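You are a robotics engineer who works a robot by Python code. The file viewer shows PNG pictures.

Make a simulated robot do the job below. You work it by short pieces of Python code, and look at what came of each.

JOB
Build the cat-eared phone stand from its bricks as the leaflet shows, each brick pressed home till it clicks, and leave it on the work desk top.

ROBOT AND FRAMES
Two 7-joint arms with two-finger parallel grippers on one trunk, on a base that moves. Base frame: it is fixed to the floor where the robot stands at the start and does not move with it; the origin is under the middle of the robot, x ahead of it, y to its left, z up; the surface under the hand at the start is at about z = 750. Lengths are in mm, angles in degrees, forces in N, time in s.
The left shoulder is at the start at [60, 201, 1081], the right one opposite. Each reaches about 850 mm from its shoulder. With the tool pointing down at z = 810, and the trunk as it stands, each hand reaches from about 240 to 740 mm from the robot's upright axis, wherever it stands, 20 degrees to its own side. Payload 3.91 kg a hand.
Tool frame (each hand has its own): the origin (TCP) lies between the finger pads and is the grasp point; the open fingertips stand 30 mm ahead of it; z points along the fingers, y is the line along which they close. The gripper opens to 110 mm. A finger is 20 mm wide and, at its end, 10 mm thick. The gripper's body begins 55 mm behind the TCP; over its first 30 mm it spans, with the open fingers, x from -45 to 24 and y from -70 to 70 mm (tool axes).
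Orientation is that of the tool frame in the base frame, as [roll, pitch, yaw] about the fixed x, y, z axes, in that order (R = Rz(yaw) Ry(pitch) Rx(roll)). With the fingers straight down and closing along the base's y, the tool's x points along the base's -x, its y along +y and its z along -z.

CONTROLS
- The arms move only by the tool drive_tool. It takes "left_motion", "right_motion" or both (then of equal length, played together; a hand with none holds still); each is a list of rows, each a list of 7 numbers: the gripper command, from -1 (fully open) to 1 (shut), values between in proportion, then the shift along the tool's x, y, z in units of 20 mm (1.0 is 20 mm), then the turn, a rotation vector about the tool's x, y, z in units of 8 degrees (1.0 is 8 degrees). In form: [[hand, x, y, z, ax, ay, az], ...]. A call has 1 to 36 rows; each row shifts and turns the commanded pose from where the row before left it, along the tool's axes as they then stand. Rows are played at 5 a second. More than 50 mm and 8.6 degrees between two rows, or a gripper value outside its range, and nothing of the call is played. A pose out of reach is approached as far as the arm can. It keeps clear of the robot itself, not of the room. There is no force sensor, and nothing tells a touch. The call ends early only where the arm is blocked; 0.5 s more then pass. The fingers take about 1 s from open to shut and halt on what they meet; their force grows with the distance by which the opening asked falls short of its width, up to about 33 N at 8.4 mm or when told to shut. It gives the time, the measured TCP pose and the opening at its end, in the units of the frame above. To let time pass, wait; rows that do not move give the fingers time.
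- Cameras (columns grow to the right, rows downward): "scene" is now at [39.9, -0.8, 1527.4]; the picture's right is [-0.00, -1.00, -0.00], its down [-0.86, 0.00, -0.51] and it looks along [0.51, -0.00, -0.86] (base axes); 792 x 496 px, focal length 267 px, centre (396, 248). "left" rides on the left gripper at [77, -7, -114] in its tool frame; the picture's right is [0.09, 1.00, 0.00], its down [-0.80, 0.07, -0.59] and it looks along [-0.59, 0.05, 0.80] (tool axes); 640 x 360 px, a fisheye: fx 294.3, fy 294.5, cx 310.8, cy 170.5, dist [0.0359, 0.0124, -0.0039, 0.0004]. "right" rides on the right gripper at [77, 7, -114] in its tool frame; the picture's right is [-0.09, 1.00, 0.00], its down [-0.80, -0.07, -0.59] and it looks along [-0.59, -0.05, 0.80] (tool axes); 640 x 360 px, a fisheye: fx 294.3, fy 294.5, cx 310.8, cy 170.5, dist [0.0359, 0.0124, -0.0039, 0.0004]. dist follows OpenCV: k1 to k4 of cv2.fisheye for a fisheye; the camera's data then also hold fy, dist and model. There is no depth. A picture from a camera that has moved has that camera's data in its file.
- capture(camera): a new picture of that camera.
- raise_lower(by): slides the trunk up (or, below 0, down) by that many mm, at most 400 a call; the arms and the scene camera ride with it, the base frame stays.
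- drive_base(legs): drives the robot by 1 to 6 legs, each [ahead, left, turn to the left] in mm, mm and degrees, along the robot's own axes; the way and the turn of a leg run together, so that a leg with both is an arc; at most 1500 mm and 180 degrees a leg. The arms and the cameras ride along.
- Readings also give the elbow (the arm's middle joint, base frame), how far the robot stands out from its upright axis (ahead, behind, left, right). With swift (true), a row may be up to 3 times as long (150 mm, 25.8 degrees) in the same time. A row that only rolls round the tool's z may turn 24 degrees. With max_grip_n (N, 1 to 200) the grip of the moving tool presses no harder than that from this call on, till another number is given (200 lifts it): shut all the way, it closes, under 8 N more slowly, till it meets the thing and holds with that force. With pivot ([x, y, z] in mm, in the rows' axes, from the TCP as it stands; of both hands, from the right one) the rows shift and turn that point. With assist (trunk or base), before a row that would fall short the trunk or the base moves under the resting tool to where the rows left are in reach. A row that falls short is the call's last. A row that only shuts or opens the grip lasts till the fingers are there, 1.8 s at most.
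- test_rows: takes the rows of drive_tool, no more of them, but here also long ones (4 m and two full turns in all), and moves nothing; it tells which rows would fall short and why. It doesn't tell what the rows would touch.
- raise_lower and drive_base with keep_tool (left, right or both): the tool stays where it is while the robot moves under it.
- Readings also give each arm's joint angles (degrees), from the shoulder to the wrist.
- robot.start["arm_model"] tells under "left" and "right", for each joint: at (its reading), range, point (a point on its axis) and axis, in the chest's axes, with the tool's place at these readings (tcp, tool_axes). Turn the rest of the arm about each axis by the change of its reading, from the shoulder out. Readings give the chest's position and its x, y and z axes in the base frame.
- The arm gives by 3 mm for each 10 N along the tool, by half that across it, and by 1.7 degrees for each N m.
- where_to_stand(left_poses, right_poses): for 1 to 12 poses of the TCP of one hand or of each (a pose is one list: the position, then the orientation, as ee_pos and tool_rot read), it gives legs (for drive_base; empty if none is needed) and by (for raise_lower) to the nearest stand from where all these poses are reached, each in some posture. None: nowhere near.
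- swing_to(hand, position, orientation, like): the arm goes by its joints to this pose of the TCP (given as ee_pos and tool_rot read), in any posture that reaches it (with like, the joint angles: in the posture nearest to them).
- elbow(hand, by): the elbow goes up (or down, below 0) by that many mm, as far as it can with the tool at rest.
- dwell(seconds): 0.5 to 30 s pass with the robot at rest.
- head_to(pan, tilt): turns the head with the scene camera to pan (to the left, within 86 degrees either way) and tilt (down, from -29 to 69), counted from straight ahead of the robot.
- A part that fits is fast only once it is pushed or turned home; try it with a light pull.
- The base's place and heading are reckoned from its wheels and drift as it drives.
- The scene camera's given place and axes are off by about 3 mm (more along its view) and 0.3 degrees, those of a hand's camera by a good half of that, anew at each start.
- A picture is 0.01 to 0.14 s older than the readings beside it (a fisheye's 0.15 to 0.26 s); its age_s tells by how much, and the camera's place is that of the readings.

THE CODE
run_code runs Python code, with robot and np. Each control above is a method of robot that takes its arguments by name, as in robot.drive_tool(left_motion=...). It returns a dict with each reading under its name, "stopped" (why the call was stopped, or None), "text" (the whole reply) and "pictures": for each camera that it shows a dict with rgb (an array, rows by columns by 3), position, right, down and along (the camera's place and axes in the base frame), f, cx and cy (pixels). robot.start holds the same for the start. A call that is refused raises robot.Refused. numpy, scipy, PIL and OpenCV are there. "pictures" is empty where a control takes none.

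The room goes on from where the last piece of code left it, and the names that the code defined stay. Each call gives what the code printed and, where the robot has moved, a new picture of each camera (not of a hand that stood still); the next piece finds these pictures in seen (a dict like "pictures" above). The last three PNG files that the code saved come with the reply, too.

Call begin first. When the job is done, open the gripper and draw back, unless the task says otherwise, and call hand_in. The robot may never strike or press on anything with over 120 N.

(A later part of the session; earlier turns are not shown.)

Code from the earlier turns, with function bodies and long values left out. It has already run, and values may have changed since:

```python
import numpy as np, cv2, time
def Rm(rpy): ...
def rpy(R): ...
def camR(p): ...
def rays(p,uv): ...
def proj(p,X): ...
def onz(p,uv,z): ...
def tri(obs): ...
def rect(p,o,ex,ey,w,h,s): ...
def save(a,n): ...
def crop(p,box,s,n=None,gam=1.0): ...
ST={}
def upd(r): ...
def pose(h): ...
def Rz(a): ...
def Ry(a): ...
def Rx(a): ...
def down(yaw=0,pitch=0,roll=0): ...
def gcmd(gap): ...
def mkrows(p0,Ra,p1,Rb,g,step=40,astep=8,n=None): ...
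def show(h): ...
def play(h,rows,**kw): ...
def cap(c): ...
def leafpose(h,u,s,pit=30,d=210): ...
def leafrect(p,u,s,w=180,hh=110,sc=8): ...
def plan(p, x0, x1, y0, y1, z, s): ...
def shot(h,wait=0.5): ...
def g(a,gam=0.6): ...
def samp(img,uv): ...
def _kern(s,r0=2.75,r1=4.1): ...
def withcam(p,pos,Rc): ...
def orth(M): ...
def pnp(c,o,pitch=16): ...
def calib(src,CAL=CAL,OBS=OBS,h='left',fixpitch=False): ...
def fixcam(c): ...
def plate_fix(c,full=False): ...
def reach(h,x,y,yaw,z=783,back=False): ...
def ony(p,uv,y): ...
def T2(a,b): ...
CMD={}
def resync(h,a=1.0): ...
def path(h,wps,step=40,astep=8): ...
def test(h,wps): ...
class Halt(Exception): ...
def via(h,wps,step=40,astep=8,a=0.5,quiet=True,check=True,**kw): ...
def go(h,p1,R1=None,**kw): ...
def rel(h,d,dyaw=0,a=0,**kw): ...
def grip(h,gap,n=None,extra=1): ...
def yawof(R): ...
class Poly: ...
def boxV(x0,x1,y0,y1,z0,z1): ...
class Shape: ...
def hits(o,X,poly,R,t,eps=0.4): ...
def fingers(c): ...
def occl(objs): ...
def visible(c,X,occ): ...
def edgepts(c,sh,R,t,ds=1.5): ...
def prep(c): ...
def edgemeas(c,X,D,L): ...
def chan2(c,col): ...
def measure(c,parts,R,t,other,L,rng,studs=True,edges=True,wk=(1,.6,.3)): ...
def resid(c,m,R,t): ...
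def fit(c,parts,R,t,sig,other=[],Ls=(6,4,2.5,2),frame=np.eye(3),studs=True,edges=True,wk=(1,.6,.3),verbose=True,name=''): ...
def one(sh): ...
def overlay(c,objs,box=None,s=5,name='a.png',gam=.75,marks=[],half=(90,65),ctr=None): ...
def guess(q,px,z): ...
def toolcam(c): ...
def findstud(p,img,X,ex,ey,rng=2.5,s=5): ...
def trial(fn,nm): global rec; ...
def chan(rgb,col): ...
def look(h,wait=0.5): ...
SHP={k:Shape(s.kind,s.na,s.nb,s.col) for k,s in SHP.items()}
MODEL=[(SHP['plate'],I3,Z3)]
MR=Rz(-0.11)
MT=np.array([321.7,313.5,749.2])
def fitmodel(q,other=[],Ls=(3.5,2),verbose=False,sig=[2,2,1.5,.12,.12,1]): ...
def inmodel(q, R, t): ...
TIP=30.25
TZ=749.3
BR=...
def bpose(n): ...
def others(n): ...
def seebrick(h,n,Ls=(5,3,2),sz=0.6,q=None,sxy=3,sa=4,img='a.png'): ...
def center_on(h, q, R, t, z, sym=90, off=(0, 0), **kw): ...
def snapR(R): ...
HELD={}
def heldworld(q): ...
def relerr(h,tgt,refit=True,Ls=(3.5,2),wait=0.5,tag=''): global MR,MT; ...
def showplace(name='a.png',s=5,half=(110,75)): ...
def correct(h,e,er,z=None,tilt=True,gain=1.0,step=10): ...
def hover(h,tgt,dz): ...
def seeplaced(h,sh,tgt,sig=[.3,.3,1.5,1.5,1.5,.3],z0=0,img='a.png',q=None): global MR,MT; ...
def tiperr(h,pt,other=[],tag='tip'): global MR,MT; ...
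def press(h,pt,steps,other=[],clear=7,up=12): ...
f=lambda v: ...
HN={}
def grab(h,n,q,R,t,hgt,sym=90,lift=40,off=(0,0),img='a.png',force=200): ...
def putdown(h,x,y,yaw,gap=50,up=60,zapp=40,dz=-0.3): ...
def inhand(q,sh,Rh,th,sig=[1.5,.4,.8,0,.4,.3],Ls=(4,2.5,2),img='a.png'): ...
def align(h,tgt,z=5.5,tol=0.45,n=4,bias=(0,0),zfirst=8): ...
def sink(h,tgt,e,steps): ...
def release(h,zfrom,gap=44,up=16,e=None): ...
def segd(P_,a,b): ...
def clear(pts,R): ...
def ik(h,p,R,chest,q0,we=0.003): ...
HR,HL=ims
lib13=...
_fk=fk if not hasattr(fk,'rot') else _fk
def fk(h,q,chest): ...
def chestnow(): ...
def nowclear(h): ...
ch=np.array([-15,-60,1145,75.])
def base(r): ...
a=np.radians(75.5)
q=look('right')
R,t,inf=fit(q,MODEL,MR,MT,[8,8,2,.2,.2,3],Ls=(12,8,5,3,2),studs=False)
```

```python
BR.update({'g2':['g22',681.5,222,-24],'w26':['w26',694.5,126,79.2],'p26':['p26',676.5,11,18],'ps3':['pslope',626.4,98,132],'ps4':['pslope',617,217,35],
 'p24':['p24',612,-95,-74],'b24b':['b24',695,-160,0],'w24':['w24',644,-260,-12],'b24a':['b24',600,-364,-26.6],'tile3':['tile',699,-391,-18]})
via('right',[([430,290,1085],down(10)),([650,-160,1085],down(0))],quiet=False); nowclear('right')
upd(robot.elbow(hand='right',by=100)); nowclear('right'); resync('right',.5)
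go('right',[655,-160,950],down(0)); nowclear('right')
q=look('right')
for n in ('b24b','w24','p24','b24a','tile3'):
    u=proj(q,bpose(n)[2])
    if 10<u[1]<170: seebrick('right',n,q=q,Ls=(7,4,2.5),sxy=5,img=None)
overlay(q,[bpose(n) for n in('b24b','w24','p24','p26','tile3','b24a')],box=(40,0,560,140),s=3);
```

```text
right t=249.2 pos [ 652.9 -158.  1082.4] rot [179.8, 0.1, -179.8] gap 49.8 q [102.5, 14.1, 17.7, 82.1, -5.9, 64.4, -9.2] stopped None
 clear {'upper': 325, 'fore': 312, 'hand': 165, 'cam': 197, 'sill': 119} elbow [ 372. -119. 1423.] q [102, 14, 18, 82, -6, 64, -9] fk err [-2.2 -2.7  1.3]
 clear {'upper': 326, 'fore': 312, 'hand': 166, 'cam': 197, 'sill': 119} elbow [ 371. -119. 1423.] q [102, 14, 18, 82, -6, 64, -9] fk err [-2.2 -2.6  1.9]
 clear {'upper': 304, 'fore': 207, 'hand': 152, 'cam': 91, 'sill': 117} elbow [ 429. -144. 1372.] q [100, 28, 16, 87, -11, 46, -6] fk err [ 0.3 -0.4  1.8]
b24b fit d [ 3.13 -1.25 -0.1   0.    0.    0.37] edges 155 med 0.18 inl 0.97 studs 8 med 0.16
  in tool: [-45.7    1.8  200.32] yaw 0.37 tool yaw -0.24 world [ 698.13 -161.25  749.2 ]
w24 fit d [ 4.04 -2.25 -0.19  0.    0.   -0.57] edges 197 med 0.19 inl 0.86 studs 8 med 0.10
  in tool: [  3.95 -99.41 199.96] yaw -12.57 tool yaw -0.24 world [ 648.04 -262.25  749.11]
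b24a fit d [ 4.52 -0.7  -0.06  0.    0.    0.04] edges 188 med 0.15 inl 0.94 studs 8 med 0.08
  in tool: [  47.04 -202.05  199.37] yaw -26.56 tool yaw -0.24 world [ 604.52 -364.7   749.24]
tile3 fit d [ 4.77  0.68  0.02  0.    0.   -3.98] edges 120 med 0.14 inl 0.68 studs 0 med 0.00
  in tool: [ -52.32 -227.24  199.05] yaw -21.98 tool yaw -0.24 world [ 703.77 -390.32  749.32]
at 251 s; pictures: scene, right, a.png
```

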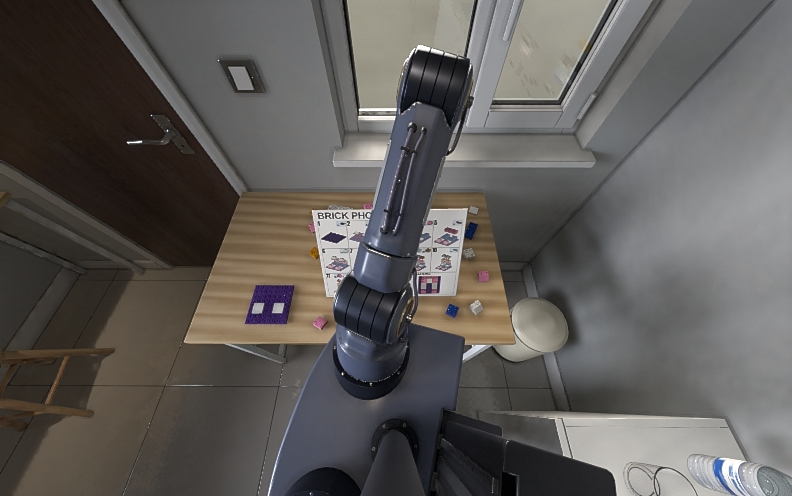

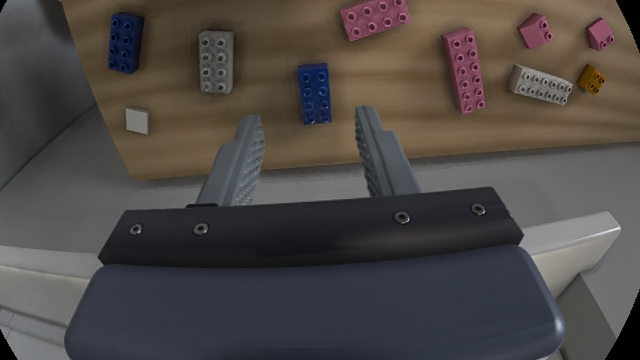

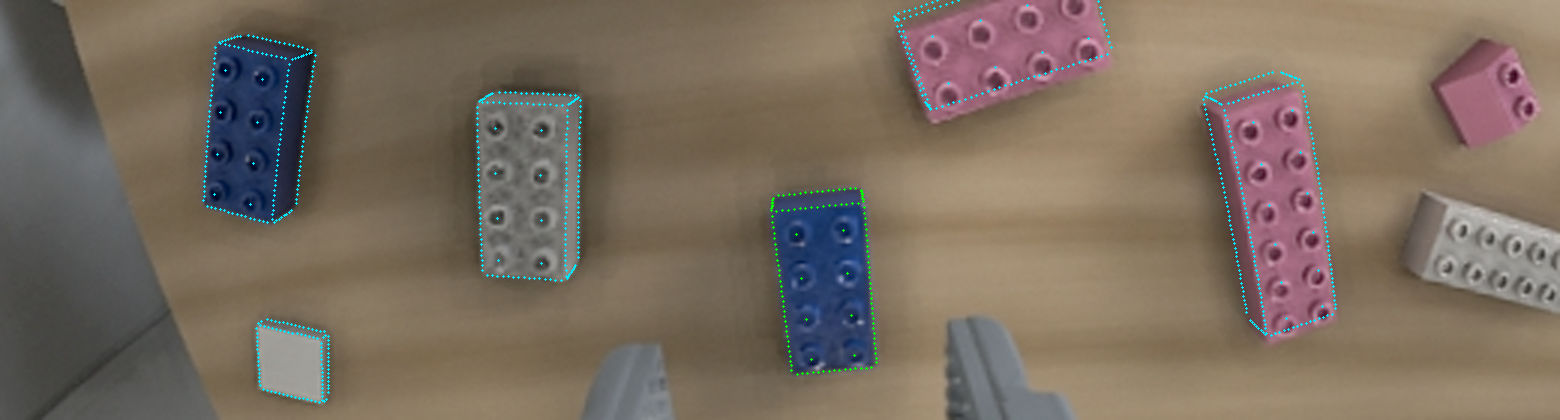

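```python
Sx=seen['scene']; print(tri([(Sx,(333,160)),(q,(621,228))]),tri([(Sx,(334,167)),(q,(610,212))]))
for n in('g2','w26','p26','ps3','ps4','p24'): BR[n][1]+=4; BR[n][2]-=1
for n in('p26','w26','ps3','g2','ps4','p24'): seebrick('right',n,q=q,Ls=(6,4,2.5),sxy=4,img=None)
def approach(h,n,yaw,off=0,z=812,a=.5):
    sh,R,t=bpose(n); p=t+Rz(yaw)@[off,0,0]; p[2]=z
    go(h,p,down(yaw),step=25,a=a); return seebrick(h,n,img=None)
go('right',[670,-161,860],down(0)); nowclear('right')
q,R,t=approach('right','b24b',0.4,off=-14); nowclear('right')
```

```text
(array([766.33, 133.92, 947.71]), [[-0.0, 0.7], [0.1, 2.3]]) (array([762.04, 134.37, 924.43]), [[0.0, -0.2], [0.1, -0.7]])
p26 fit d [-0.72  0.87  0.39  0.    0.    0.86] edges 249 med 0.14 inl 0.94 studs 12 med 0.13
  in tool: [-26.62 173.83 200.71] yaw 18.86 tool yaw -0.24 world [679.78  10.87 749.69]
w26 fit d [-3.55  4.68  0.63  0.    0.    0.21] edges 264 med 0.21 inl 0.77 studs 12 med 0.15
  in tool: [-41.28 292.71 201.04] yaw 79.41 tool yaw -0.24 world [694.95 129.68 749.93]
ps3 fit d [-1.95  4.63  0.12  0.    0.    1.14] edges 127 med 0.87 inl 0.47 studs 0 med 0.00
  in tool: [ 25.1  264.37 201.49] yaw 133.14 tool yaw -0.24 world [628.45 101.63 749.42]
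g2 fit d [-1.7   6.09  0.18  0.    0.    0.85] edges 134 med 0.25 inl 0.85 studs 4 med 0.15
  in tool: [-29.71 390.07 202.  ] yaw -23.15 tool yaw -0.24 world [683.8  227.09 749.48]
ps4 fit d [-3.21  5.4   0.2   0.    0.   -0.81] edges 133 med 0.23 inl 0.68 studs 2 med 0.13
  in tool: [ 36.27 384.1  202.02] yaw 34.19 tool yaw -0.24 world [617.79 221.4  749.5 ]
p24 fit d [0.59 1.08 0.1  0.   0.   0.03] edges 140 med 0.28 inl 0.74 studs 7 med 0.07
  in tool: [ 36.12  67.78 200.54] yaw -73.97 tool yaw -0.24 world [616.59 -94.92 749.4 ]
 clear {'upper': 267, 'fore': 164, 'hand': 168, 'cam': 98, 'sill': 101} elbow [ 471. -153. 1309.] q [97, 40, 13, 82, -15, 39, -3] fk err [-0.5 -0.4  1.9]
b24b fit d [-1.38  0.89  0.03  0.    0.   -0.19] edges 151 med 0.32 inl 0.89 studs 8 med 0.06
  in tool: [-12.75   0.01  62.35] yaw 0.17 tool yaw 0.15 world [ 696.75 -160.36  749.33]
 clear {'upper': 235, 'fore': 147, 'hand': 182, 'cam': 135, 'sill': 86} elbow [ 493. -154. 1266.] q [95, 49, 12, 75, -16, 37, -2] fk err [-0.4 -2.1  2.3]
at 254 s; pictures: scene, right
```

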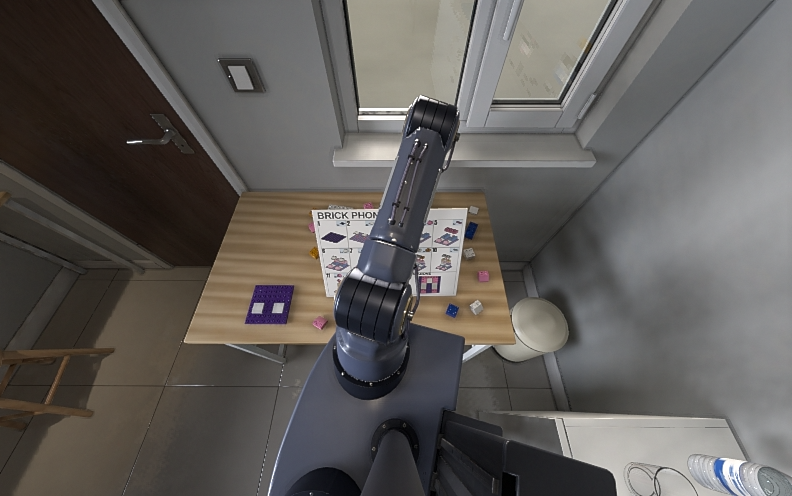

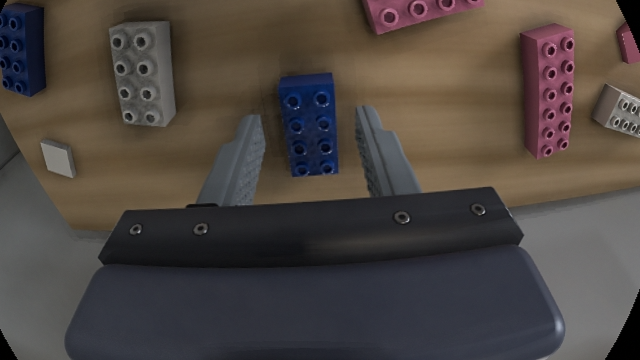

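```python
def carry(x,y,yaw,gap=50,xup=650):
    h='right'; p,C=CMD[h]; y0=yawof(C)
    via(h,[([xup,p[1],870],C)],step=25); c=nowclear(h)
    via(h,[([xup,p[1],1090],C),([500,300,1090],down((y0+yaw)/2)),([x,max(y,270),900],down(yaw))]); nowclear(h)
    n=HN[h]; putdown(h,x,y,yaw,gap=gap); seebrick(h,n,img=None)
def goback(y,yaw=0,x=650):
    h='right'; p,C=CMD[h]
    via(h,[([p[0],max(p[1],270),900],C),([480,300,1085],down((yawof(C)+yaw)/2)),([x,y,1085],down(yaw))])
    upd(robot.elbow(hand=h,by=100)); resync(h,.5)
    go(h,[x,y,950],down(yaw)); c=nowclear(h)
    if c['fore']<150 or c['cam']<65: raise Halt('close')
    go(h,[x,y,865],down(yaw)); c=nowclear(h)
    if c['fore']<110 or c['cam']<65: raise Halt('close')
grab('right','b24b',q,R,t,5,off=(-14,0),sym=180,img=None)
carry(460,255,0)
```

```text
b24b fit d [ 1.13 -1.05  0.16  0.    0.    0.07] edges 120 med 0.22 inl 0.88 studs 6 med 0.11
  in tool: [-14.44  -0.34  36.79] yaw 0.24 tool yaw 0.19 world [ 697.88 -161.41  749.46]
gap 30.4
held fit d [-0.07 -0.03 -0.51  0.   -0.29 -0.07] edges 74 med 0.14 inl 0.92 studs 6 med 0.11
  held at [-14.51  -0.03  36.28] rot [ 0.   -0.29 -0.07]
 clear {'upper': 278, 'fore': 156, 'hand': 149, 'cam': 78, 'sill': 120} elbow [ 461. -155. 1324.] q [99, 38, 14, 87, -15, 37, -3] fk err [-0.8 -1.5  0.4]
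 clear {'upper': 277, 'fore': 161, 'hand': 128, 'cam': 163, 'sill': 311} elbow [ 462.   42. 1326.] q [45, 42, 27, 100, -55, 46, 91] fk err [ 0.4 -1.7  0.9]
b24b fit d [-0.57 -0.35  0.02  0.    0.   -0.14] edges 151 med 0.21 inl 0.86 studs 8 med 0.07
  in tool: [-12.95  -0.33  95.27] yaw -0.07 tool yaw -0.1 world [459.43 254.65 749.32]
at 270 s; pictures: scene, right
```

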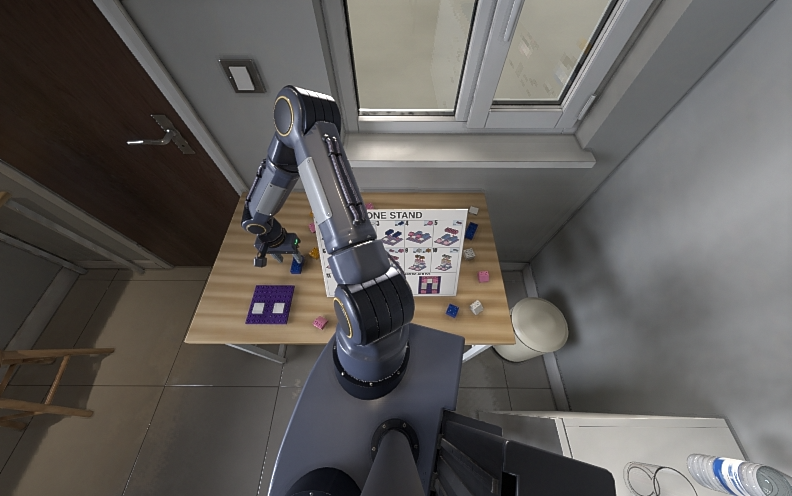

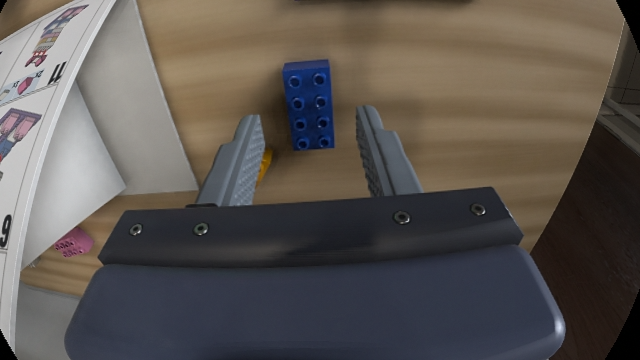

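```python
goback(-262,-12)
q,R,t=approach('right','w24',-12.6); nowclear('right')
grab('right','w24',q,R,t,5,sym=180,img=None)
carry(460,440,0)
goback(-350,-26)
q,R,t=approach('right','b24a',-26.6,off=12); c=nowclear('right')
```

```text
clear {'upper': 298, 'fore': 203, 'hand': 148, 'cam': 88, 'sill': 120} elbow [ 432. -166. 1354.] q [106, 32, 8, 79, -1, 50, -12] fk err [-1.8 -2.6  0.6]
 clear {'upper': 270, 'fore': 152, 'hand': 148, 'cam': 80, 'sill': 119} elbow [ 460. -186. 1307.] q [106, 42, 8, 78, -3, 41, -10] fk err [ 0.1 -2.9  1.8]
w24 fit d [-0.63  0.62  0.2   0.    0.    0.05] edges 145 med 0.25 inl 0.93 studs 8 med 0.09
  in tool: [ 1.71  0.5  63.52] yaw -12.51 tool yaw -12.18 world [ 647.41 -261.63  749.5 ]
 clear {'upper': 243, 'fore': 123, 'hand': 146, 'cam': 104, 'sill': 122} elbow [ 476. -194. 1270.] q [104, 48, 7, 76, -3, 36, -10] fk err [ 0.5 -3.9  1.1]
w24 fit d [ 0.55 -1.15  0.15  0.    0.   -0.07] edges 136 med 0.21 inl 0.85 studs 6 med 0.07
  in tool: [ 0.96  1.36 35.36] yaw -12.59 tool yaw -12.7 world [ 647.96 -262.78  749.45]
gap 30.6
held fit d [ 0.11 -0.04  0.53  0.   -0.17  0.39] edges 92 med 0.21 inl 0.91 studs 6 med 0.10
  held at [ 1.07 -0.04 35.89] rot [ 0.   -0.17  0.39]
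 clear {'upper': 272, 'fore': 154, 'hand': 148, 'cam': 78, 'sill': 120} elbow [ 460. -183. 1311.] q [105, 41, 7, 78, -2, 41, -11] fk err [ 0.6 -2.1  2.1]
 clear {'upper': 231, 'fore': 219, 'hand': 302, 'cam': 318, 'sill': 308} elbow [ 438.  159. 1241.] q [28, 63, 28, 60, -50, 64, 86] fk err [-0.1 -2.   2.2]
w24 fit d [ 0.45 -2.14 -0.15  0.    0.   -0.07] edges 153 med 0.21 inl 0.99 studs 8 med 0.11
  in tool: [ 1.44  0.48 94.43] yaw -0.46 tool yaw 0.08 world [460.45 437.86 749.15]
 clear {'upper': 285, 'fore': 206, 'hand': 161, 'cam': 97, 'sill': 121} elbow [ 442. -195. 1327.] q [111, 38, 1, 67, 7, 56, -11] fk err [ 0.3 -2.5  2.6]
 clear {'upper': 251, 'fore': 152, 'hand': 161, 'cam': 91, 'sill': 118} elbow [ 464. -209. 1278.] q [109, 48, 1, 65, 7, 49, -11] fk err [ 0.2 -0.7  2.1]
b24a fit d [-0.82  0.43  0.26  0.    0.    0.15] edges 155 med 0.13 inl 0.98 studs 8 med 0.08
  in tool: [12.34  0.   62.88] yaw -26.42 tool yaw -26.61 world [ 603.7  -364.28  749.56]
 clear {'upper': 235, 'fore': 108, 'hand': 140, 'cam': 94, 'sill': 154} elbow [ 461. -232. 1252.] q [113, 53, 2, 67, 9, 42, -16] fk err [-0.  -1.7  1.5]
at 307 s; pictures: scene, right
```

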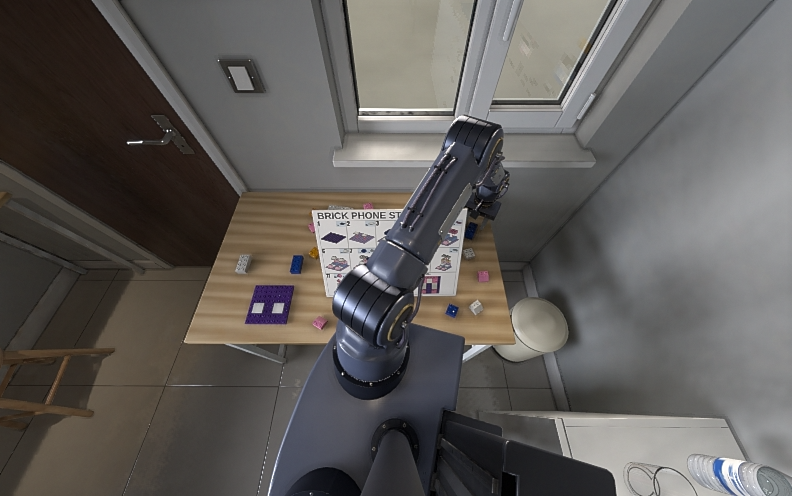

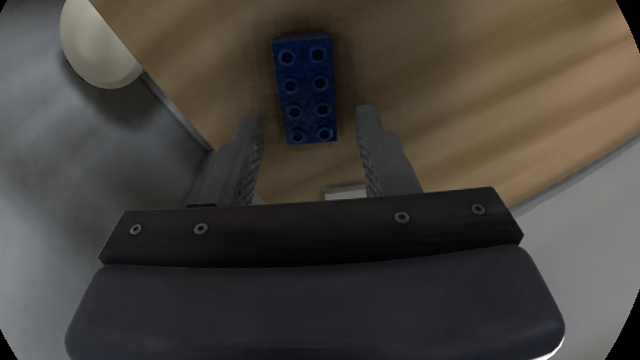

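```python
grab('right','b24a',q,R,t,5,sym=180,off=(12,0),img=None)
carry(460,316,0)
lib14=r'''
def grabp(h,n,q,R,t,hgt,pitch,sym=90,lift=40,off=(0,0),img=None):
    y0=yawof(CMD[h][1]); da=(rpy(R)[2]-yawof(q['Rt'])+sym/2)%sym-sym/2; C=down(y0+da,pitch)
    tgt=CMD[h][0]+t-q['t']+Rz(y0+da)@[off[0],off[1],0]-C@[0,0,TIP]; tgt[2]=TZ+hgt-(C@[0,0,TIP])[2]
    go(h,tgt,C,a=0,step=12,check=False)
    q,R,t=seebrick(h,n,img=None,Ls=(4,2.5),sxy=2,sa=2); th=q['Rt'].T@(t-q['t'])
    if abs(th[1])>2.5: raise Halt('off centre')
    gp=grip(h,0,200,extra=2); print('gap',gp); th[1]=0
    Rh=down(0,pitch).T@Rz(90*np.round((rpy(R)[2]-yawof(q['Rt']))/90)); sh=bpose(n)[0]; wid=2*abs(Rh[1]@[sh.a,sh.b,0])
    if abs(gp-wid)>3: raise Halt('gap %.1f, wanted %.1f'%(gp,wid))
    rel(h,[-8,0,lift],step=15); q=look(h); Rh,th=inhand(q,sh,Rh,th,img=img); HELD[h]=(sh,Rh,th); HN[h]=n; HN[h+'k']=BR.pop(n)[0]
def putdown(h,x,y,yaw,gap=50,up=60,zapp=40,dz=-0.3):
    sh,Rh,th=HELD[h]; pit=np.degrees(np.arctan2(-Rh[0,2],-Rh[2,2])); pit=0 if abs(pit)<2 else pit
    C=down(yaw,pit); assert (C@Rh)[2,2]>0.998,(pit,C@Rh); p=np.array([x,y,TZ])-C@th
    via(h,[(p+[0,0,zapp],C)],a=.5); via(h,[(p+[0,0,6],C)],step=15,a=.3); go(h,p+[0,0,dz],C,step=4,a=0,check=False)
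    grip(h,gap,extra=2); HELD.pop(h); BR[HN[h]]=[HN[h+'k'],x,y,rpy(C@Rh)[2]]
    rel(h,[0,0,up],step=20)
'''
open('lib14.py','w').write(lib14); exec(lib14)
Rh=down(0,10).T; print(np.degrees(np.arctan2(-Rh[0,2],-Rh[2,2])))
goback(-370,-22)
C=down(-22,10); go('right',np.array([701,-389,TZ+30])-C@[0,0,TIP],C,step=25); nowclear('right')
q,R,t=seebrick('right','tile3')
```

```text
b24a fit d [0.53 0.64 0.57 0.   0.   0.15] edges 151 med 0.22 inl 0.92 studs 8 med 0.07
  in tool: [11.86 -0.17 34.32] yaw -26.27 tool yaw -26.03 world [ 604.22 -363.64  749.87]
gap 30.7
held fit d [-0.5  -0.06  0.39  0.   -0.19  0.35] edges 111 med 0.10 inl 1.00 studs 8 med 0.07
  held at [11.36 -0.06 34.7 ] rot [ 0.   -0.19  0.35]
 clear {'upper': 249, 'fore': 154, 'hand': 168, 'cam': 96, 'sill': 121} elbow [ 459. -221. 1272.] q [112, 48, 2, 62, 7, 51, -12] fk err [-0.  -2.4 -0.5]
 clear {'upper': 266, 'fore': 183, 'hand': 173, 'cam': 200, 'sill': 312} elbow [ 462.   73. 1304.] q [40, 47, 27, 92, -54, 50, 92] fk err [-0.9 -1.7  0.4]
b24a fit d [ 1.27  0.23 -0.3   0.    0.   -0.18] edges 155 med 0.23 inl 0.97 studs 8 med 0.10
  in tool: [10.61  0.33 92.48] yaw -0.53 tool yaw -0.18 world [461.27 316.23 749.  ]
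9.999999999999998
 clear {'upper': 283, 'fore': 208, 'hand': 166, 'cam': 103, 'sill': 123} elbow [ 441. -202. 1321.] q [112, 40, 1, 64, 8, 58, -17] fk err [-0.9 -2.4  1.2]
 clear {'upper': 247, 'fore': 151, 'hand': 168, 'cam': 98, 'sill': 121} elbow [ 462. -218. 1269.] q [111, 49, 0, 62, 9, 50, -17] fk err [-2.2 -2.4  3. ]
 clear {'upper': 202, 'fore': 119, 'hand': 181, 'cam': 154, 'sill': 98} elbow [ 472. -233. 1216.] q [111, 59, 2, 53, 11, 40, -19] fk err [-1.2 -0.9  1.3]
tile3 fit d [ 0.17 -0.24  0.29  0.    0.   -0.44] edges 99 med 0.16 inl 0.99 studs 0 med 0.00
  in tool: [ 0.77  2.72 61.7 ] yaw -22.42 tool yaw -21.77 world [ 703.94 -390.56  749.59]
at 335 s; pictures: scene, right, a.png
```

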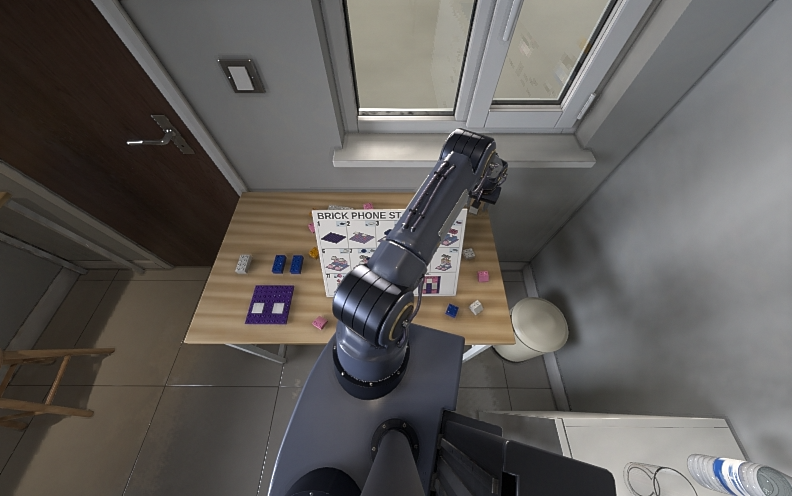

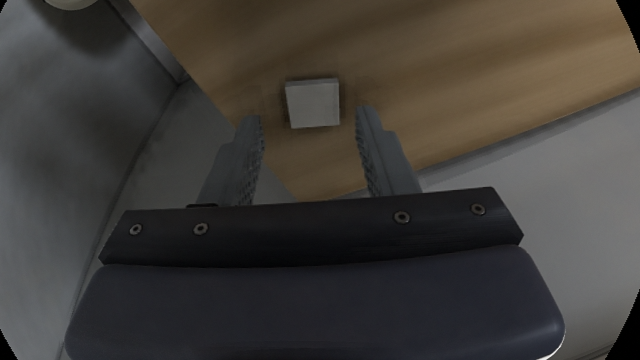

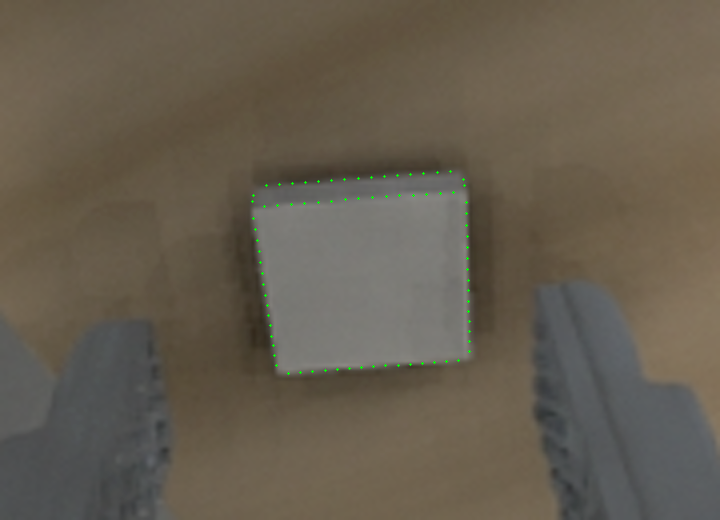

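```python
grabp('right','tile3',q,R,t,2.6,10)
carry(330,465,0,xup=665)
goback(10,18)
q,R,t=approach('right','p26',18.9,off=-8); c=nowclear('right')
```

```text
tile3 fit d [-0.51  0.11  0.3   0.    0.    0.36] edges 94 med 0.19 inl 0.96 studs 0 med 0.00
  in tool: [ 0.95 -0.83 32.07] yaw -22.06 tool yaw -22.15 world [ 703.42 -390.45  749.6 ]
gap 30.6
held fit d [-0.43  0.03  0.22  0.    0.1  -0.03] edges 63 med 0.19 inl 1.00 studs 0 med 0.00
  held at [ 0.52  0.03 32.29] rot [-0.    0.1  -0.03]
 clear {'upper': 258, 'fore': 147, 'hand': 163, 'cam': 107, 'sill': 126} elbow [ 452. -228. 1280.] q [114, 48, 5, 66, 10, 38, -20] fk err [ 0.4 -2.6  1. ]
 clear {'upper': 260, 'fore': 264, 'hand': 338, 'cam': 389, 'sill': 438} elbow [ 393.  198. 1254.] q [16, 64, 27, 69, -52, 62, 103] fk err [-1.4  0.1  3.3]
tile3 fit d [-0.37 -0.05  0.19  0.    0.    0.2 ] edges 99 med 0.23 inl 1.00 studs 0 med 0.00
  in tool: [11.81  0.42 91.03] yaw 0.22 tool yaw 0.04 world [329.63 464.95 749.49]
 clear {'upper': 300, 'fore': 205, 'hand': 151, 'cam': 91, 'sill': 120} elbow [ 442.  -79. 1371.] q [76, 28, 14, 90, -20, 46, 5] fk err [-0.7 -0.6  1.8]
 clear {'upper': 270, 'fore': 157, 'hand': 151, 'cam': 85, 'sill': 120} elbow [ 480.  -69. 1322.] q [74, 38, 10, 89, -23, 37, 7] fk err [-0.3 -1.7  1.5]
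p26 fit d [-1.3   0.71  0.57  0.    0.   -0.19] edges 177 med 0.24 inl 0.95 studs 10 med 0.05
  in tool: [-8.35  1.57 62.62] yaw 18.66 tool yaw 18.89 world [678.48  11.58 749.87]
 clear {'upper': 236, 'fore': 147, 'hand': 172, 'cam': 129, 'sill': 99} elbow [ 506.  -65. 1274.] q [74, 48, 9, 81, -24, 35, 5] fk err [-0.8 -1.3  1.5]
at 363 s; pictures: scene, right
```

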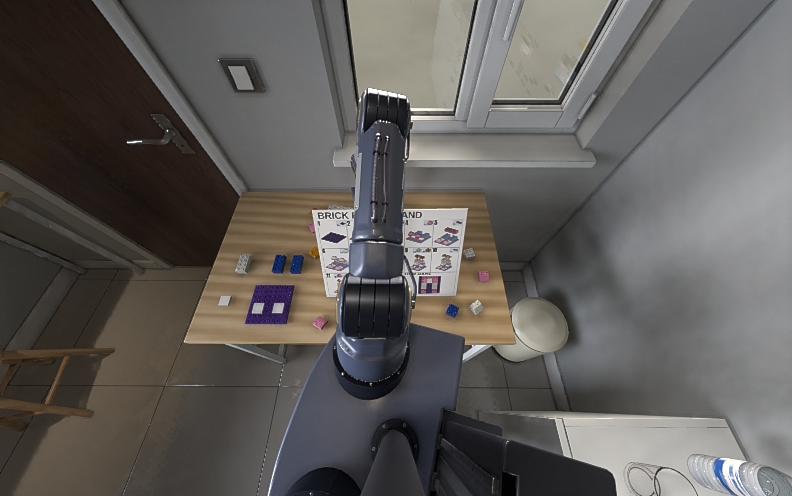

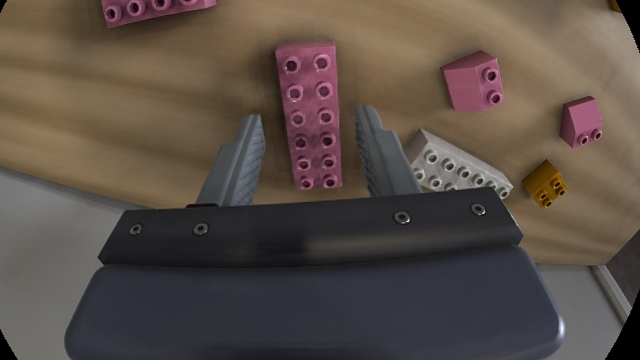

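```python
seebrick('right','ps3',q=q,Ls=(7,4,2.5),img=None); seebrick('right','ps4',q=q,img=None); seebrick('right','g2',q=q,img=None)
grab('right','p26',q,R,t,5,sym=180,off=(-8,0),img=None)
carry(470,378,0)
goback(-95,-74,x=640)
q,R,t=approach('right','p24',-74); c=nowclear('right')
```

```text
ps3 fit d [-1.89  2.43  0.07  0.    0.   -0.47] edges 138 med 0.44 inl 0.59 studs 2 med 0.09
  in tool: [ 10.82 105.87  62.99] yaw 132.68 tool yaw 18.89 world [626.56 104.06 749.37]
ps4 fit d [-1.16  1.68  0.19  0.    0.    0.09] edges 122 med 0.18 inl 0.70 studs 2 med 0.04
  in tool: [-18.32 221.69  62.58] yaw 34.28 tool yaw 18.89 world [616.63 223.07 749.49]
g2 fit d [-1.23  0.5   0.01  0.    0.   -0.61] edges 8 med 0.63 inl 0.50 studs 0 med 0.00
  in tool: [-82.17 204.62  62.6 ] yaw -23.76 tool yaw 18.89 world [682.57 227.59 749.31]
p26 fit d [ 0.68 -0.88  0.12  0.    0.    0.04] edges 151 med 0.28 inl 0.90 studs 8 med 0.06
  in tool: [-7.04 -1.35 35.36] yaw 18.7 tool yaw 18.41 world [679.15  10.7  749.42]
gap 30.8
held fit d [-0.6  -0.14  0.28  0.   -0.18  0.45] edges 97 med 0.17 inl 0.91 studs 8 med 0.06
  held at [-7.64 -0.14 35.64] rot [ 0.   -0.18  0.45]
 clear {'upper': 273, 'fore': 158, 'hand': 149, 'cam': 81, 'sill': 122} elbow [ 477.  -65. 1327.] q [73, 38, 8, 89, -22, 37, 6] fk err [-0.7 -1.4  2.7]
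 clear {'upper': 271, 'fore': 222, 'hand': 238, 'cam': 255, 'sill': 301} elbow [ 434.  130. 1296.] q [27, 52, 15, 76, -40, 52, 82] fk err [-0.2 -2.4  4.8]
p26 fit d [ 1.27  0.07  0.19  0.    0.   -0.09] edges 193 med 0.21 inl 0.96 studs 12 med 0.11
  in tool: [-8.57  1.89 93.65] yaw -0.55 tool yaw -0.14 world [471.27 378.07 749.49]
 clear {'upper': 308, 'fore': 197, 'hand': 138, 'cam': 128, 'sill': 132} elbow [ 429.  -70. 1385.] q [72, 25, -11, 93, 2, 43, 67] fk err [-2.6 -0.9  1.6]
 clear {'upper': 279, 'fore': 147, 'hand': 138, 'cam': 122, 'sill': 132} elbow [ 472.  -73. 1334.] q [75, 36, -8, 92, 3, 33, 66] fk err [-1.6 -0.1  1.3]
p24 fit d [-1.16  1.18  0.47  0.    0.   -0.19] edges 151 med 0.22 inl 0.87 studs 8 med 0.05
  in tool: [-0.07 -0.48 64.81] yaw -74.16 tool yaw -74.03 world [615.44 -93.74 749.77]
 clear {'upper': 259, 'fore': 107, 'hand': 115, 'cam': 124, 'sill': 155} elbow [ 490.  -75. 1305.] q [76, 42, -8, 95, 5, 24, 65] fk err [-1.6 -1.9 -0.1]
at 388 s; pictures: scene, right
```

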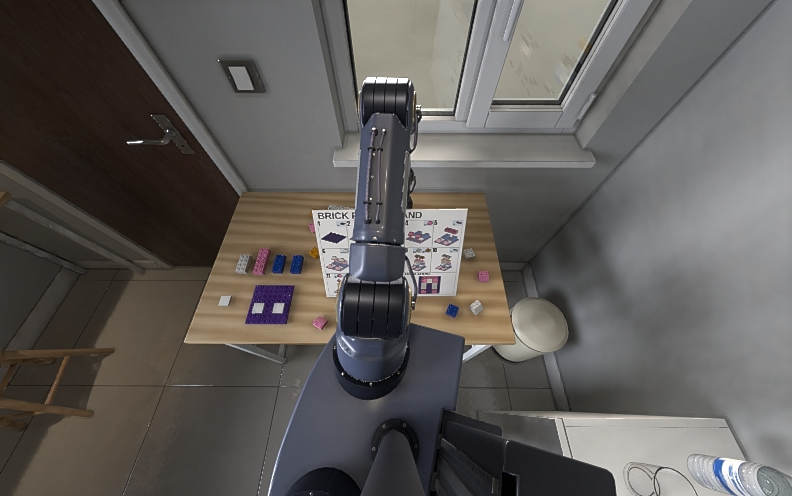

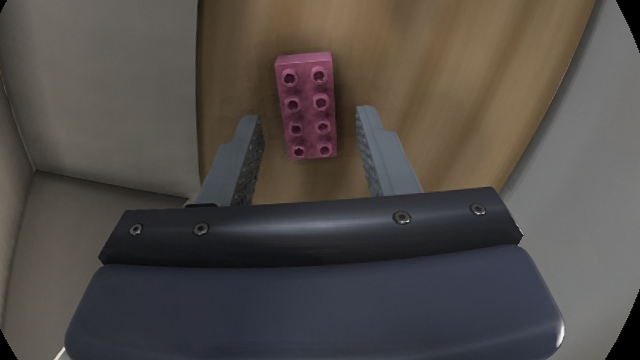

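```python
grab('right','p24',q,R,t,5,sym=180,img=None)
carry(560,297,0,xup=640)
goback(104,-47,x=640)
q,R,t=approach('right','ps3',-47.3); c=nowclear('right')
overlay(q,[bpose('ps3')],s=5);
```

```text
p24 fit d [ 0.19 -1.52  0.07  0.    0.   -0.17] edges 138 med 0.20 inl 0.83 studs 6 med 0.10
  in tool: [-0.31  0.49 34.76] yaw -74.32 tool yaw -74.12 world [615.63 -95.26 749.37]
gap 30.9
held fit d [-0.46 -0.22  0.6   0.   -0.29  0.24] edges 92 med 0.23 inl 0.80 studs 6 med 0.07
  held at [-0.77 -0.22 35.36] rot [ 0.   -0.29  0.24]
 clear {'upper': 281, 'fore': 150, 'hand': 138, 'cam': 121, 'sill': 132} elbow [ 470.  -70. 1337.] q [74, 35, -10, 92, 5, 33, 65] fk err [-1.5 -0.8  0.4]
 clear {'upper': 263, 'fore': 176, 'hand': 168, 'cam': 156, 'sill': 210} elbow [ 466.   72. 1302.] q [41, 48, 15, 78, -37, 50, 67] fk err [ 0.3 -1.4  1. ]
p24 fit d [-1.36 -0.05  0.46  0.    0.    0.11] edges 155 med 0.23 inl 0.99 studs 8 med 0.08
  in tool: [-0.51 -0.24 95.47] yaw -0.13 tool yaw -0.02 world [558.64 296.95 749.76]
 clear {'upper': 302, 'fore': 200, 'hand': 142, 'cam': 105, 'sill': 130} elbow [ 436.    9. 1372.] q [46, 31, -12, 87, -7, 46, 72] fk err [ 0.4 -0.7  1.8]
 clear {'upper': 273, 'fore': 151, 'hand': 144, 'cam': 100, 'sill': 128} elbow [ 470.   29. 1322.] q [49, 42, -12, 85, -6, 37, 71] fk err [ 1.1 -2.7  2.8]
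ps3 fit d [-0.16 -3.    0.09  0.    0.   -1.46] edges 111 med 0.36 inl 0.71 studs 2 med 0.07
  in tool: [-2.19 -2.23 62.82] yaw 131.21 tool yaw -47.24 world [626.4  101.06 749.39]
 clear {'upper': 252, 'fore': 115, 'hand': 128, 'cam': 111, 'sill': 144} elbow [ 484.   43. 1290.] q [49, 48, -12, 86, -5, 29, 71] fk err [0.2 0.7 0.6]
at 412 s; pictures: scene, right, a.png
```

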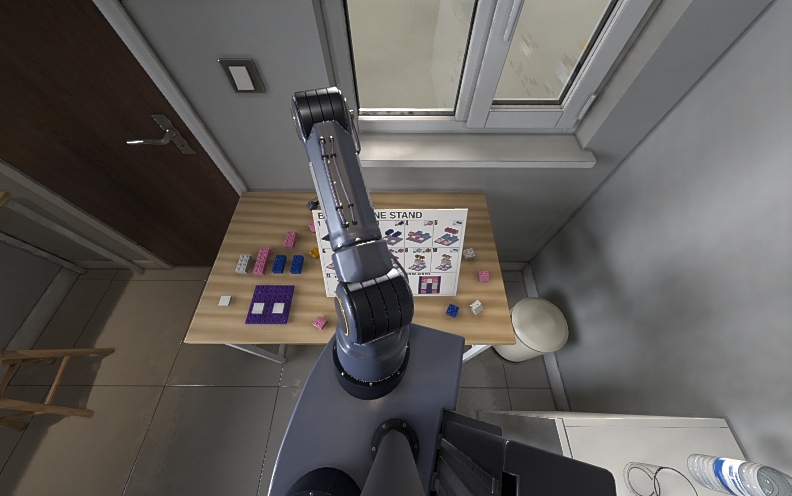

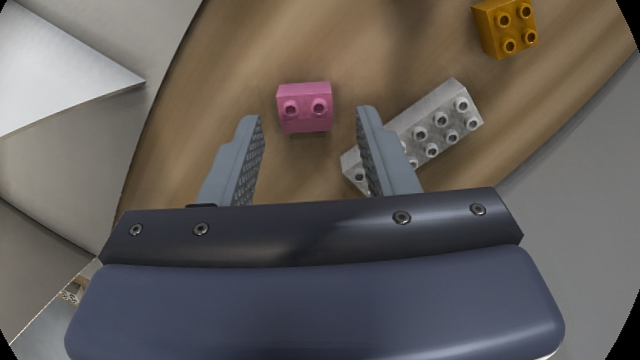

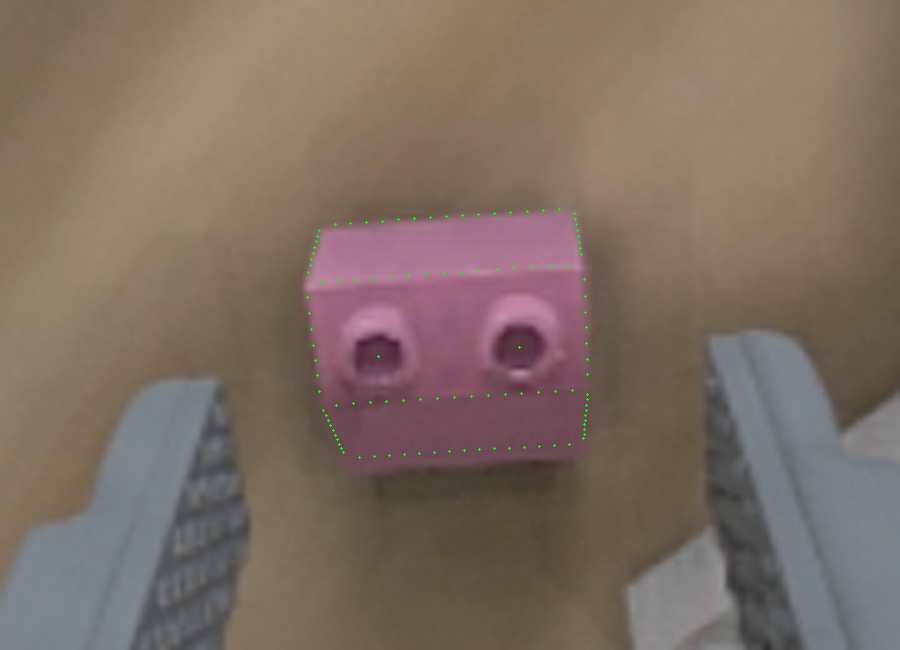

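```python
for LIP in (5,5.7,6.4,7):
    sh=Shape('slope',2,2,'pink'); R_,t_,inf=fit(q,one(sh),R,t,[1,1,.5,0,0,1],Ls=(3,2),verbose=False); e_,s_=resid(q,inf['m'],R_,t_); k=(inf['m']['EX'][:,0]<-15.7)
    print(LIP,inf['e'],inf['inl'],np.median(e_[k]))
LIP=6.4; SHP['pslope']=Shape('slope',2,2,'pink'); SHP['wslope']=Shape('slope',2,2,'white')
seebrick('right','g2',q=q,img=None); seebrick('right','w26',q=q,img=None)
q,R,t=seebrick('right','ps3',q=q,img=None)
grab('right','ps3',q,R,t,4,sym=180,off=(-2,0),img=None)
carry(555,425,0,xup=640)
via('right',[([555,400,870],down(0)),([660,240,870],down(-23))]); nowclear('right')
q,R,t=approach('right','g2',-23.5); c=nowclear('right')
```

```text
5 0.3587659789376856 0.640625 -1.6269353039261099
5.7 0.34619621315499416 0.65625 -1.1327821354777516
6.4 0.33177304069384694 0.7578125 -0.6247810157460533
7 0.239411880383645 0.8253968253968254 -0.2125287998727022
g2 fit d [ 0.09 -2.07  0.25  0.    0.    0.62] edges 87 med 0.15 inl 0.92 studs 4 med 0.11
  in tool: [ 50.99 123.58  62.91] yaw -23.14 tool yaw -47.24 world [682.66 225.53 749.55]
w26 fit d [-1.02 -1.34  0.47  0.    0.   -0.1 ] edges 130 med 0.34 inl 0.77 studs 6 med 0.03
  in tool: [-28.01  65.87  62.76] yaw 79.31 tool yaw -47.24 world [693.93 128.34 749.77]
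ps3 fit d [0.05 0.01 0.13 0.   0.   0.21] edges 128 med 0.32 inl 0.76 studs 2 med 0.12
  in tool: [-2.21 -2.19 62.78] yaw 131.42 tool yaw -47.24 world [626.45 101.07 749.43]
ps3 fit d [0.26 1.12 0.32 0.   0.   0.33] edges 128 med 0.26 inl 0.70 studs 2 med 0.20
  in tool: [-1.06 -0.45 35.27] yaw 131.75 tool yaw -48.44 world [626.71 102.19 749.62]
gap 30.4
held fit d [-0.06 -0.03 -0.16  0.   -0.41  0.02] edges 89 med 0.18 inl 0.85 studs 2 med 0.55
  held at [-1.12 -0.03 35.1 ] rot [ 0.   -0.41  0.02]
 clear {'upper': 277, 'fore': 153, 'hand': 142, 'cam': 97, 'sill': 130} elbow [ 465.   30. 1328.] q [48, 41, -13, 86, -4, 36, 70] fk err [-1.  -0.9  2.1]
 clear {'upper': 243, 'fore': 224, 'hand': 290, 'cam': 286, 'sill': 217} elbow [ 419.  177. 1246.] q [22, 63, 0, 46, -20, 64, 61] fk err [ 0.8 -1.4  3.3]
ps3 fit d [ 0.21  0.54  0.17  0.    0.   -0.3 ] edges 140 med 0.22 inl 0.98 studs 2 med 0.13
  in tool: [-0.93  0.98 93.82] yaw 179.68 tool yaw 0.08 world [555.21 425.54 749.47]
 clear {'upper': 242, 'fore': 169, 'hand': 192, 'cam': 162, 'sill': 108} elbow [ 476.   81. 1271.] q [42, 53, -3, 63, -15, 51, 64] fk err [-1.  -3.2  1.2]
g2 fit d [-1.31  0.23  0.01  0.    0.   -0.14] edges 111 med 0.30 inl 0.82 studs 4 med 0.07
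  in tool: [ 0.88  0.16 61.63] yaw -23.28 tool yaw -23.55 world [681.34 225.76 749.31]
 clear {'upper': 201, 'fore': 140, 'hand': 204, 'cam': 184, 'sill': 87} elbow [ 493.   83. 1222.] q [46, 61, -3, 56, -14, 49, 60] fk err [-0.2 -0.4  1.4]
at 429 s; pictures: scene, right
```

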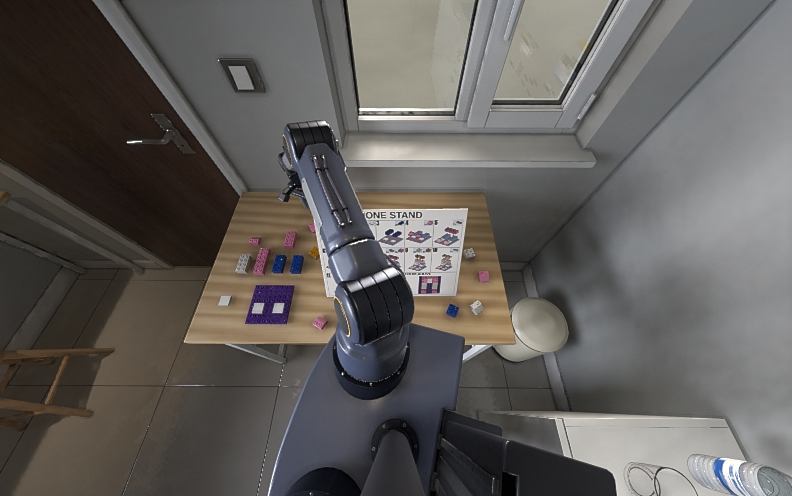

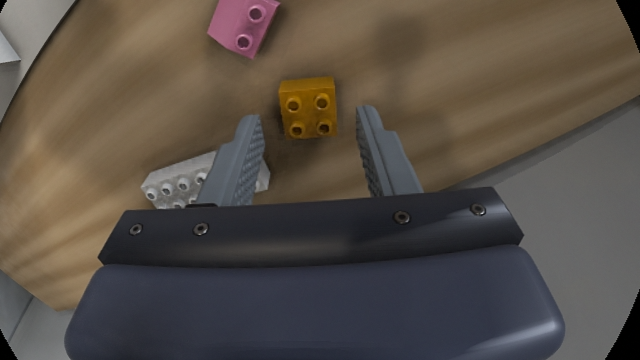

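```python
LIP=6.8; SHP['pslope']=Shape('slope',2,2,'pink'); SHP['wslope']=Shape('slope',2,2,'white')
grab('right','g2',q,R,t,5,img=None)
via('right',[([660,240,860],down(-23)),([560,380,860],down(0)),([400,490,850],down(0))])
putdown('right',395,492,0); seebrick('right','g2',img=None)
grip('right',110)
via('right',[([560,380,870],down(0)),([655,240,870],down(-10))]); nowclear('right')
go('right',[660,130,865],down(-10.7)); nowclear('right')
q,R,t=approach('right','w26',-10.7,off=-4); c=nowclear('right')
```

```text
g2 fit d [-0.39  0.18  0.2   0.    0.    0.15] edges 107 med 0.35 inl 0.64 studs 4 med 0.05
  in tool: [-0.18 -0.42 34.34] yaw -23.13 tool yaw -23.06 world [680.95 225.94 749.5 ]
gap 30.5
held fit d [ 0.29 -0.    0.25  0.   -0.35  0.07] edges 73 med 0.11 inl 0.74 studs 4 med 0.14
  held at [ 0.11 -0.   34.59] rot [ 0.   -0.35  0.07]
g2 fit d [-0.07  0.56 -0.18  0.    0.   -0.04] edges 111 med 0.18 inl 0.99 studs 4 med 0.08
  in tool: [ 0.23 -1.01 95.68] yaw -0.11 tool yaw 0.22 world [394.93 492.56 749.12]
 clear {'upper': 245, 'fore': 169, 'hand': 187, 'cam': 143, 'sill': 114} elbow [ 479.   75. 1275.] q [43, 52, 0, 65, -19, 50, 53] fk err [ 0.4 -2.9  1.6]
 clear {'upper': 259, 'fore': 166, 'hand': 164, 'cam': 95, 'sill': 108} elbow [ 485.   14. 1304.] q [54, 44, 0, 78, -17, 42, 43] fk err [-0.2 -1.7  0.9]
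w26 fit d [-0.74  1.02  0.18  0.    0.    0.07] edges 218 med 0.40 inl 0.72 studs 12 med 0.07
  in tool: [-4.45  2.12 61.56] yaw 79.38 tool yaw -10.85 world [693.18 129.36 749.48]
 clear {'upper': 219, 'fore': 153, 'hand': 192, 'cam': 144, 'sill': 81} elbow [ 507.   20. 1249.] q [57, 54, 1, 68, -18, 42, 41] fk err [-0.4 -1.6  2.6]
at 449 s; pictures: scene, right
```

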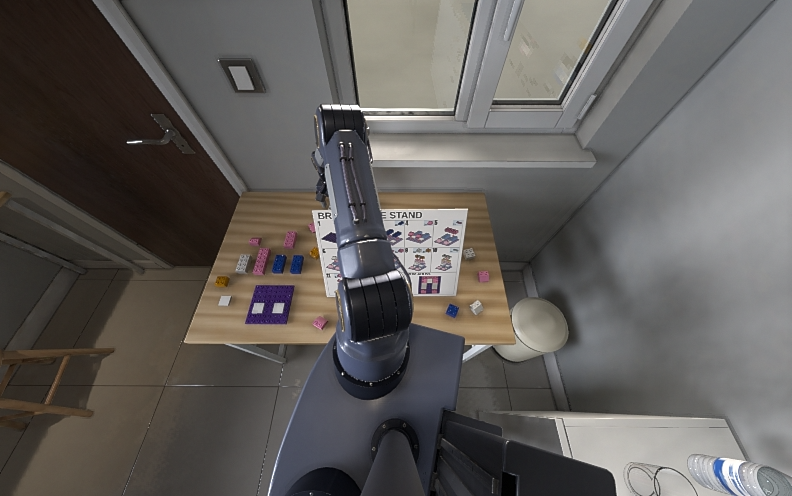

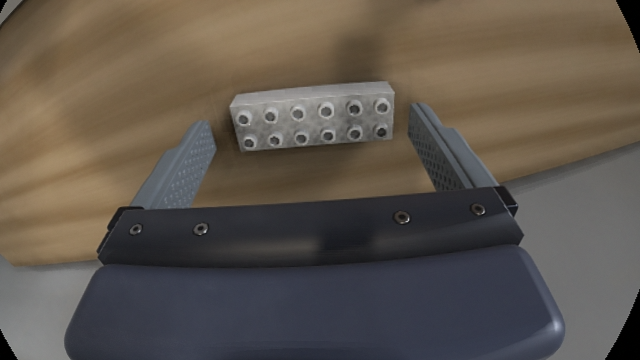

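```python
grab('right','w26',q,R,t,5,off=(-4,0),img=None)
via('right',[([660,135,860],down(-10)),([650,250,860],down(0)),([600,360,850],down(90))]); nowclear('right')
putdown('right',600,360,90,gap=106); seebrick('right','w26',img=None)
grip('right',50)
via('right',[([520,350,900],down(75)),([430,290,1100],down(75)),([415,20,1143],down(75))],quiet=False); nowclear('right')
print(ST['stands out'])
```

```text
w26 fit d [ 0.98  0.69 -0.21  0.    0.   -0.08] edges 217 med 0.37 inl 0.70 studs 12 med 0.08
  in tool: [-4.06 -0.4  35.09] yaw 79.3 tool yaw -10.43 world [694.16 130.04 749.09]
gap 95.0
held fit d [-0.24 -0.1   0.15  0.   -0.35  0.29] edges 186 med 0.24 inl 0.69 studs 12 med 0.08
  held at [-4.29 -0.1  35.24] rot [ 0.   -0.35  0.29]
 clear {'upper': 201, 'fore': 161, 'hand': 242, 'cam': 182, 'sill': 172} elbow [ 474.  122. 1217.] q [38, 64, 17, 53, -39, 59, -27] fk err [-0.4 -0.6  3.2]
w26 fit d [ 0.24 -1.71  0.15  0.    0.    0.21] edges 220 med 0.25 inl 0.93 studs 12 med 0.10
  in tool: [-4.66  0.95 95.86] yaw 179.92 tool yaw 90.09 world [600.24 358.29 749.45]
right t=466.7 pos [ 416.7   19.2 1142.4] rot [-179.7, 0.1, -105.1] gap 49.7 q [42.5, -24.3, 0.0, 123.1, -16.0, 67.9, -37.7] stopped None
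 clear {'upper': 329, 'fore': 344, 'hand': 152, 'cam': 264, 'sill': 354} elbow [ 185. -158. 1464.] q [42, -24, 0, 123, -16, 68, -38] fk err [-0.4 -1.3  1.1]
[287.0, 287.0, 485.0, 455.0]
at 467 s; pictures: scene, right
```

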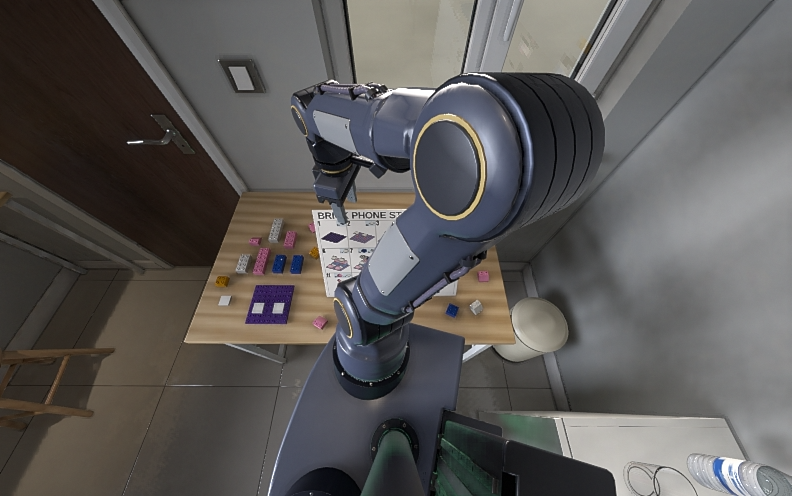

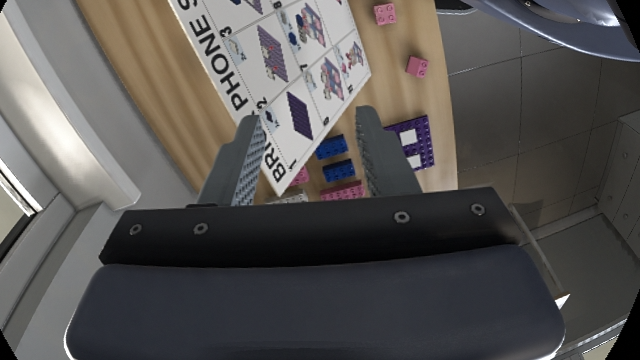

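```python
def leg_to(x,y,hd=None):
    X,Y,H=ST['robot x, y, heading']; d=Rz(-H)@np.array([x-X,y-Y,0]); return [float(d[0]),float(d[1]),0 if hd is None else float(hd-H)]
base(robot.drive_base(legs=[leg_to(-62,-10)]))
base(robot.drive_base(legs=[[0,0,-ST['robot x, y, heading'][2]]]))
upd(robot.head_to(pan=0,tilt=59.6))
base(robot.drive_base(legs=[leg_to(-5,2)]))
base(robot.raise_lower(by=-62))
show('left');show('right')
```

```text
[-60.8, -12.8, 75.9] None [287.0, 287.0, 486.0, 454.0] [-63.9, -10.7, 1142.7] t 468.1
[-65.3, -10.1, -0.6] None [287.0, 287.0, 485.0, 455.0] [-63.5, -11.1, 1142.7] t 471.6
[-5.1, 3.6, -0.3] None [287.0, 287.0, 485.0, 455.0] [-3.8, 2.7, 1142.9] t 474.8
[-5.2, 3.6, -0.3] None [287.0, 287.0, 485.0, 455.0] [-4.6, 3.9, 1082.4] t 476.2
left t=476.2 pos [ 168.7  430.3 1049.2] rot [180.0, 0.1, 179.3] gap 50.0 q [30.7, -20.8, -17.7, 124.3, -22.1, 61.9, -40.0] stopped None
right t=476.2 pos [ 177.9 -398.7 1080.5] rot [-179.7, 0.0, 178.8] gap 49.7 q [42.5, -24.2, 0.0, 123.3, -16.0, 67.6, -37.5] stopped None
at 476 s; pictures: scene, right, left
```

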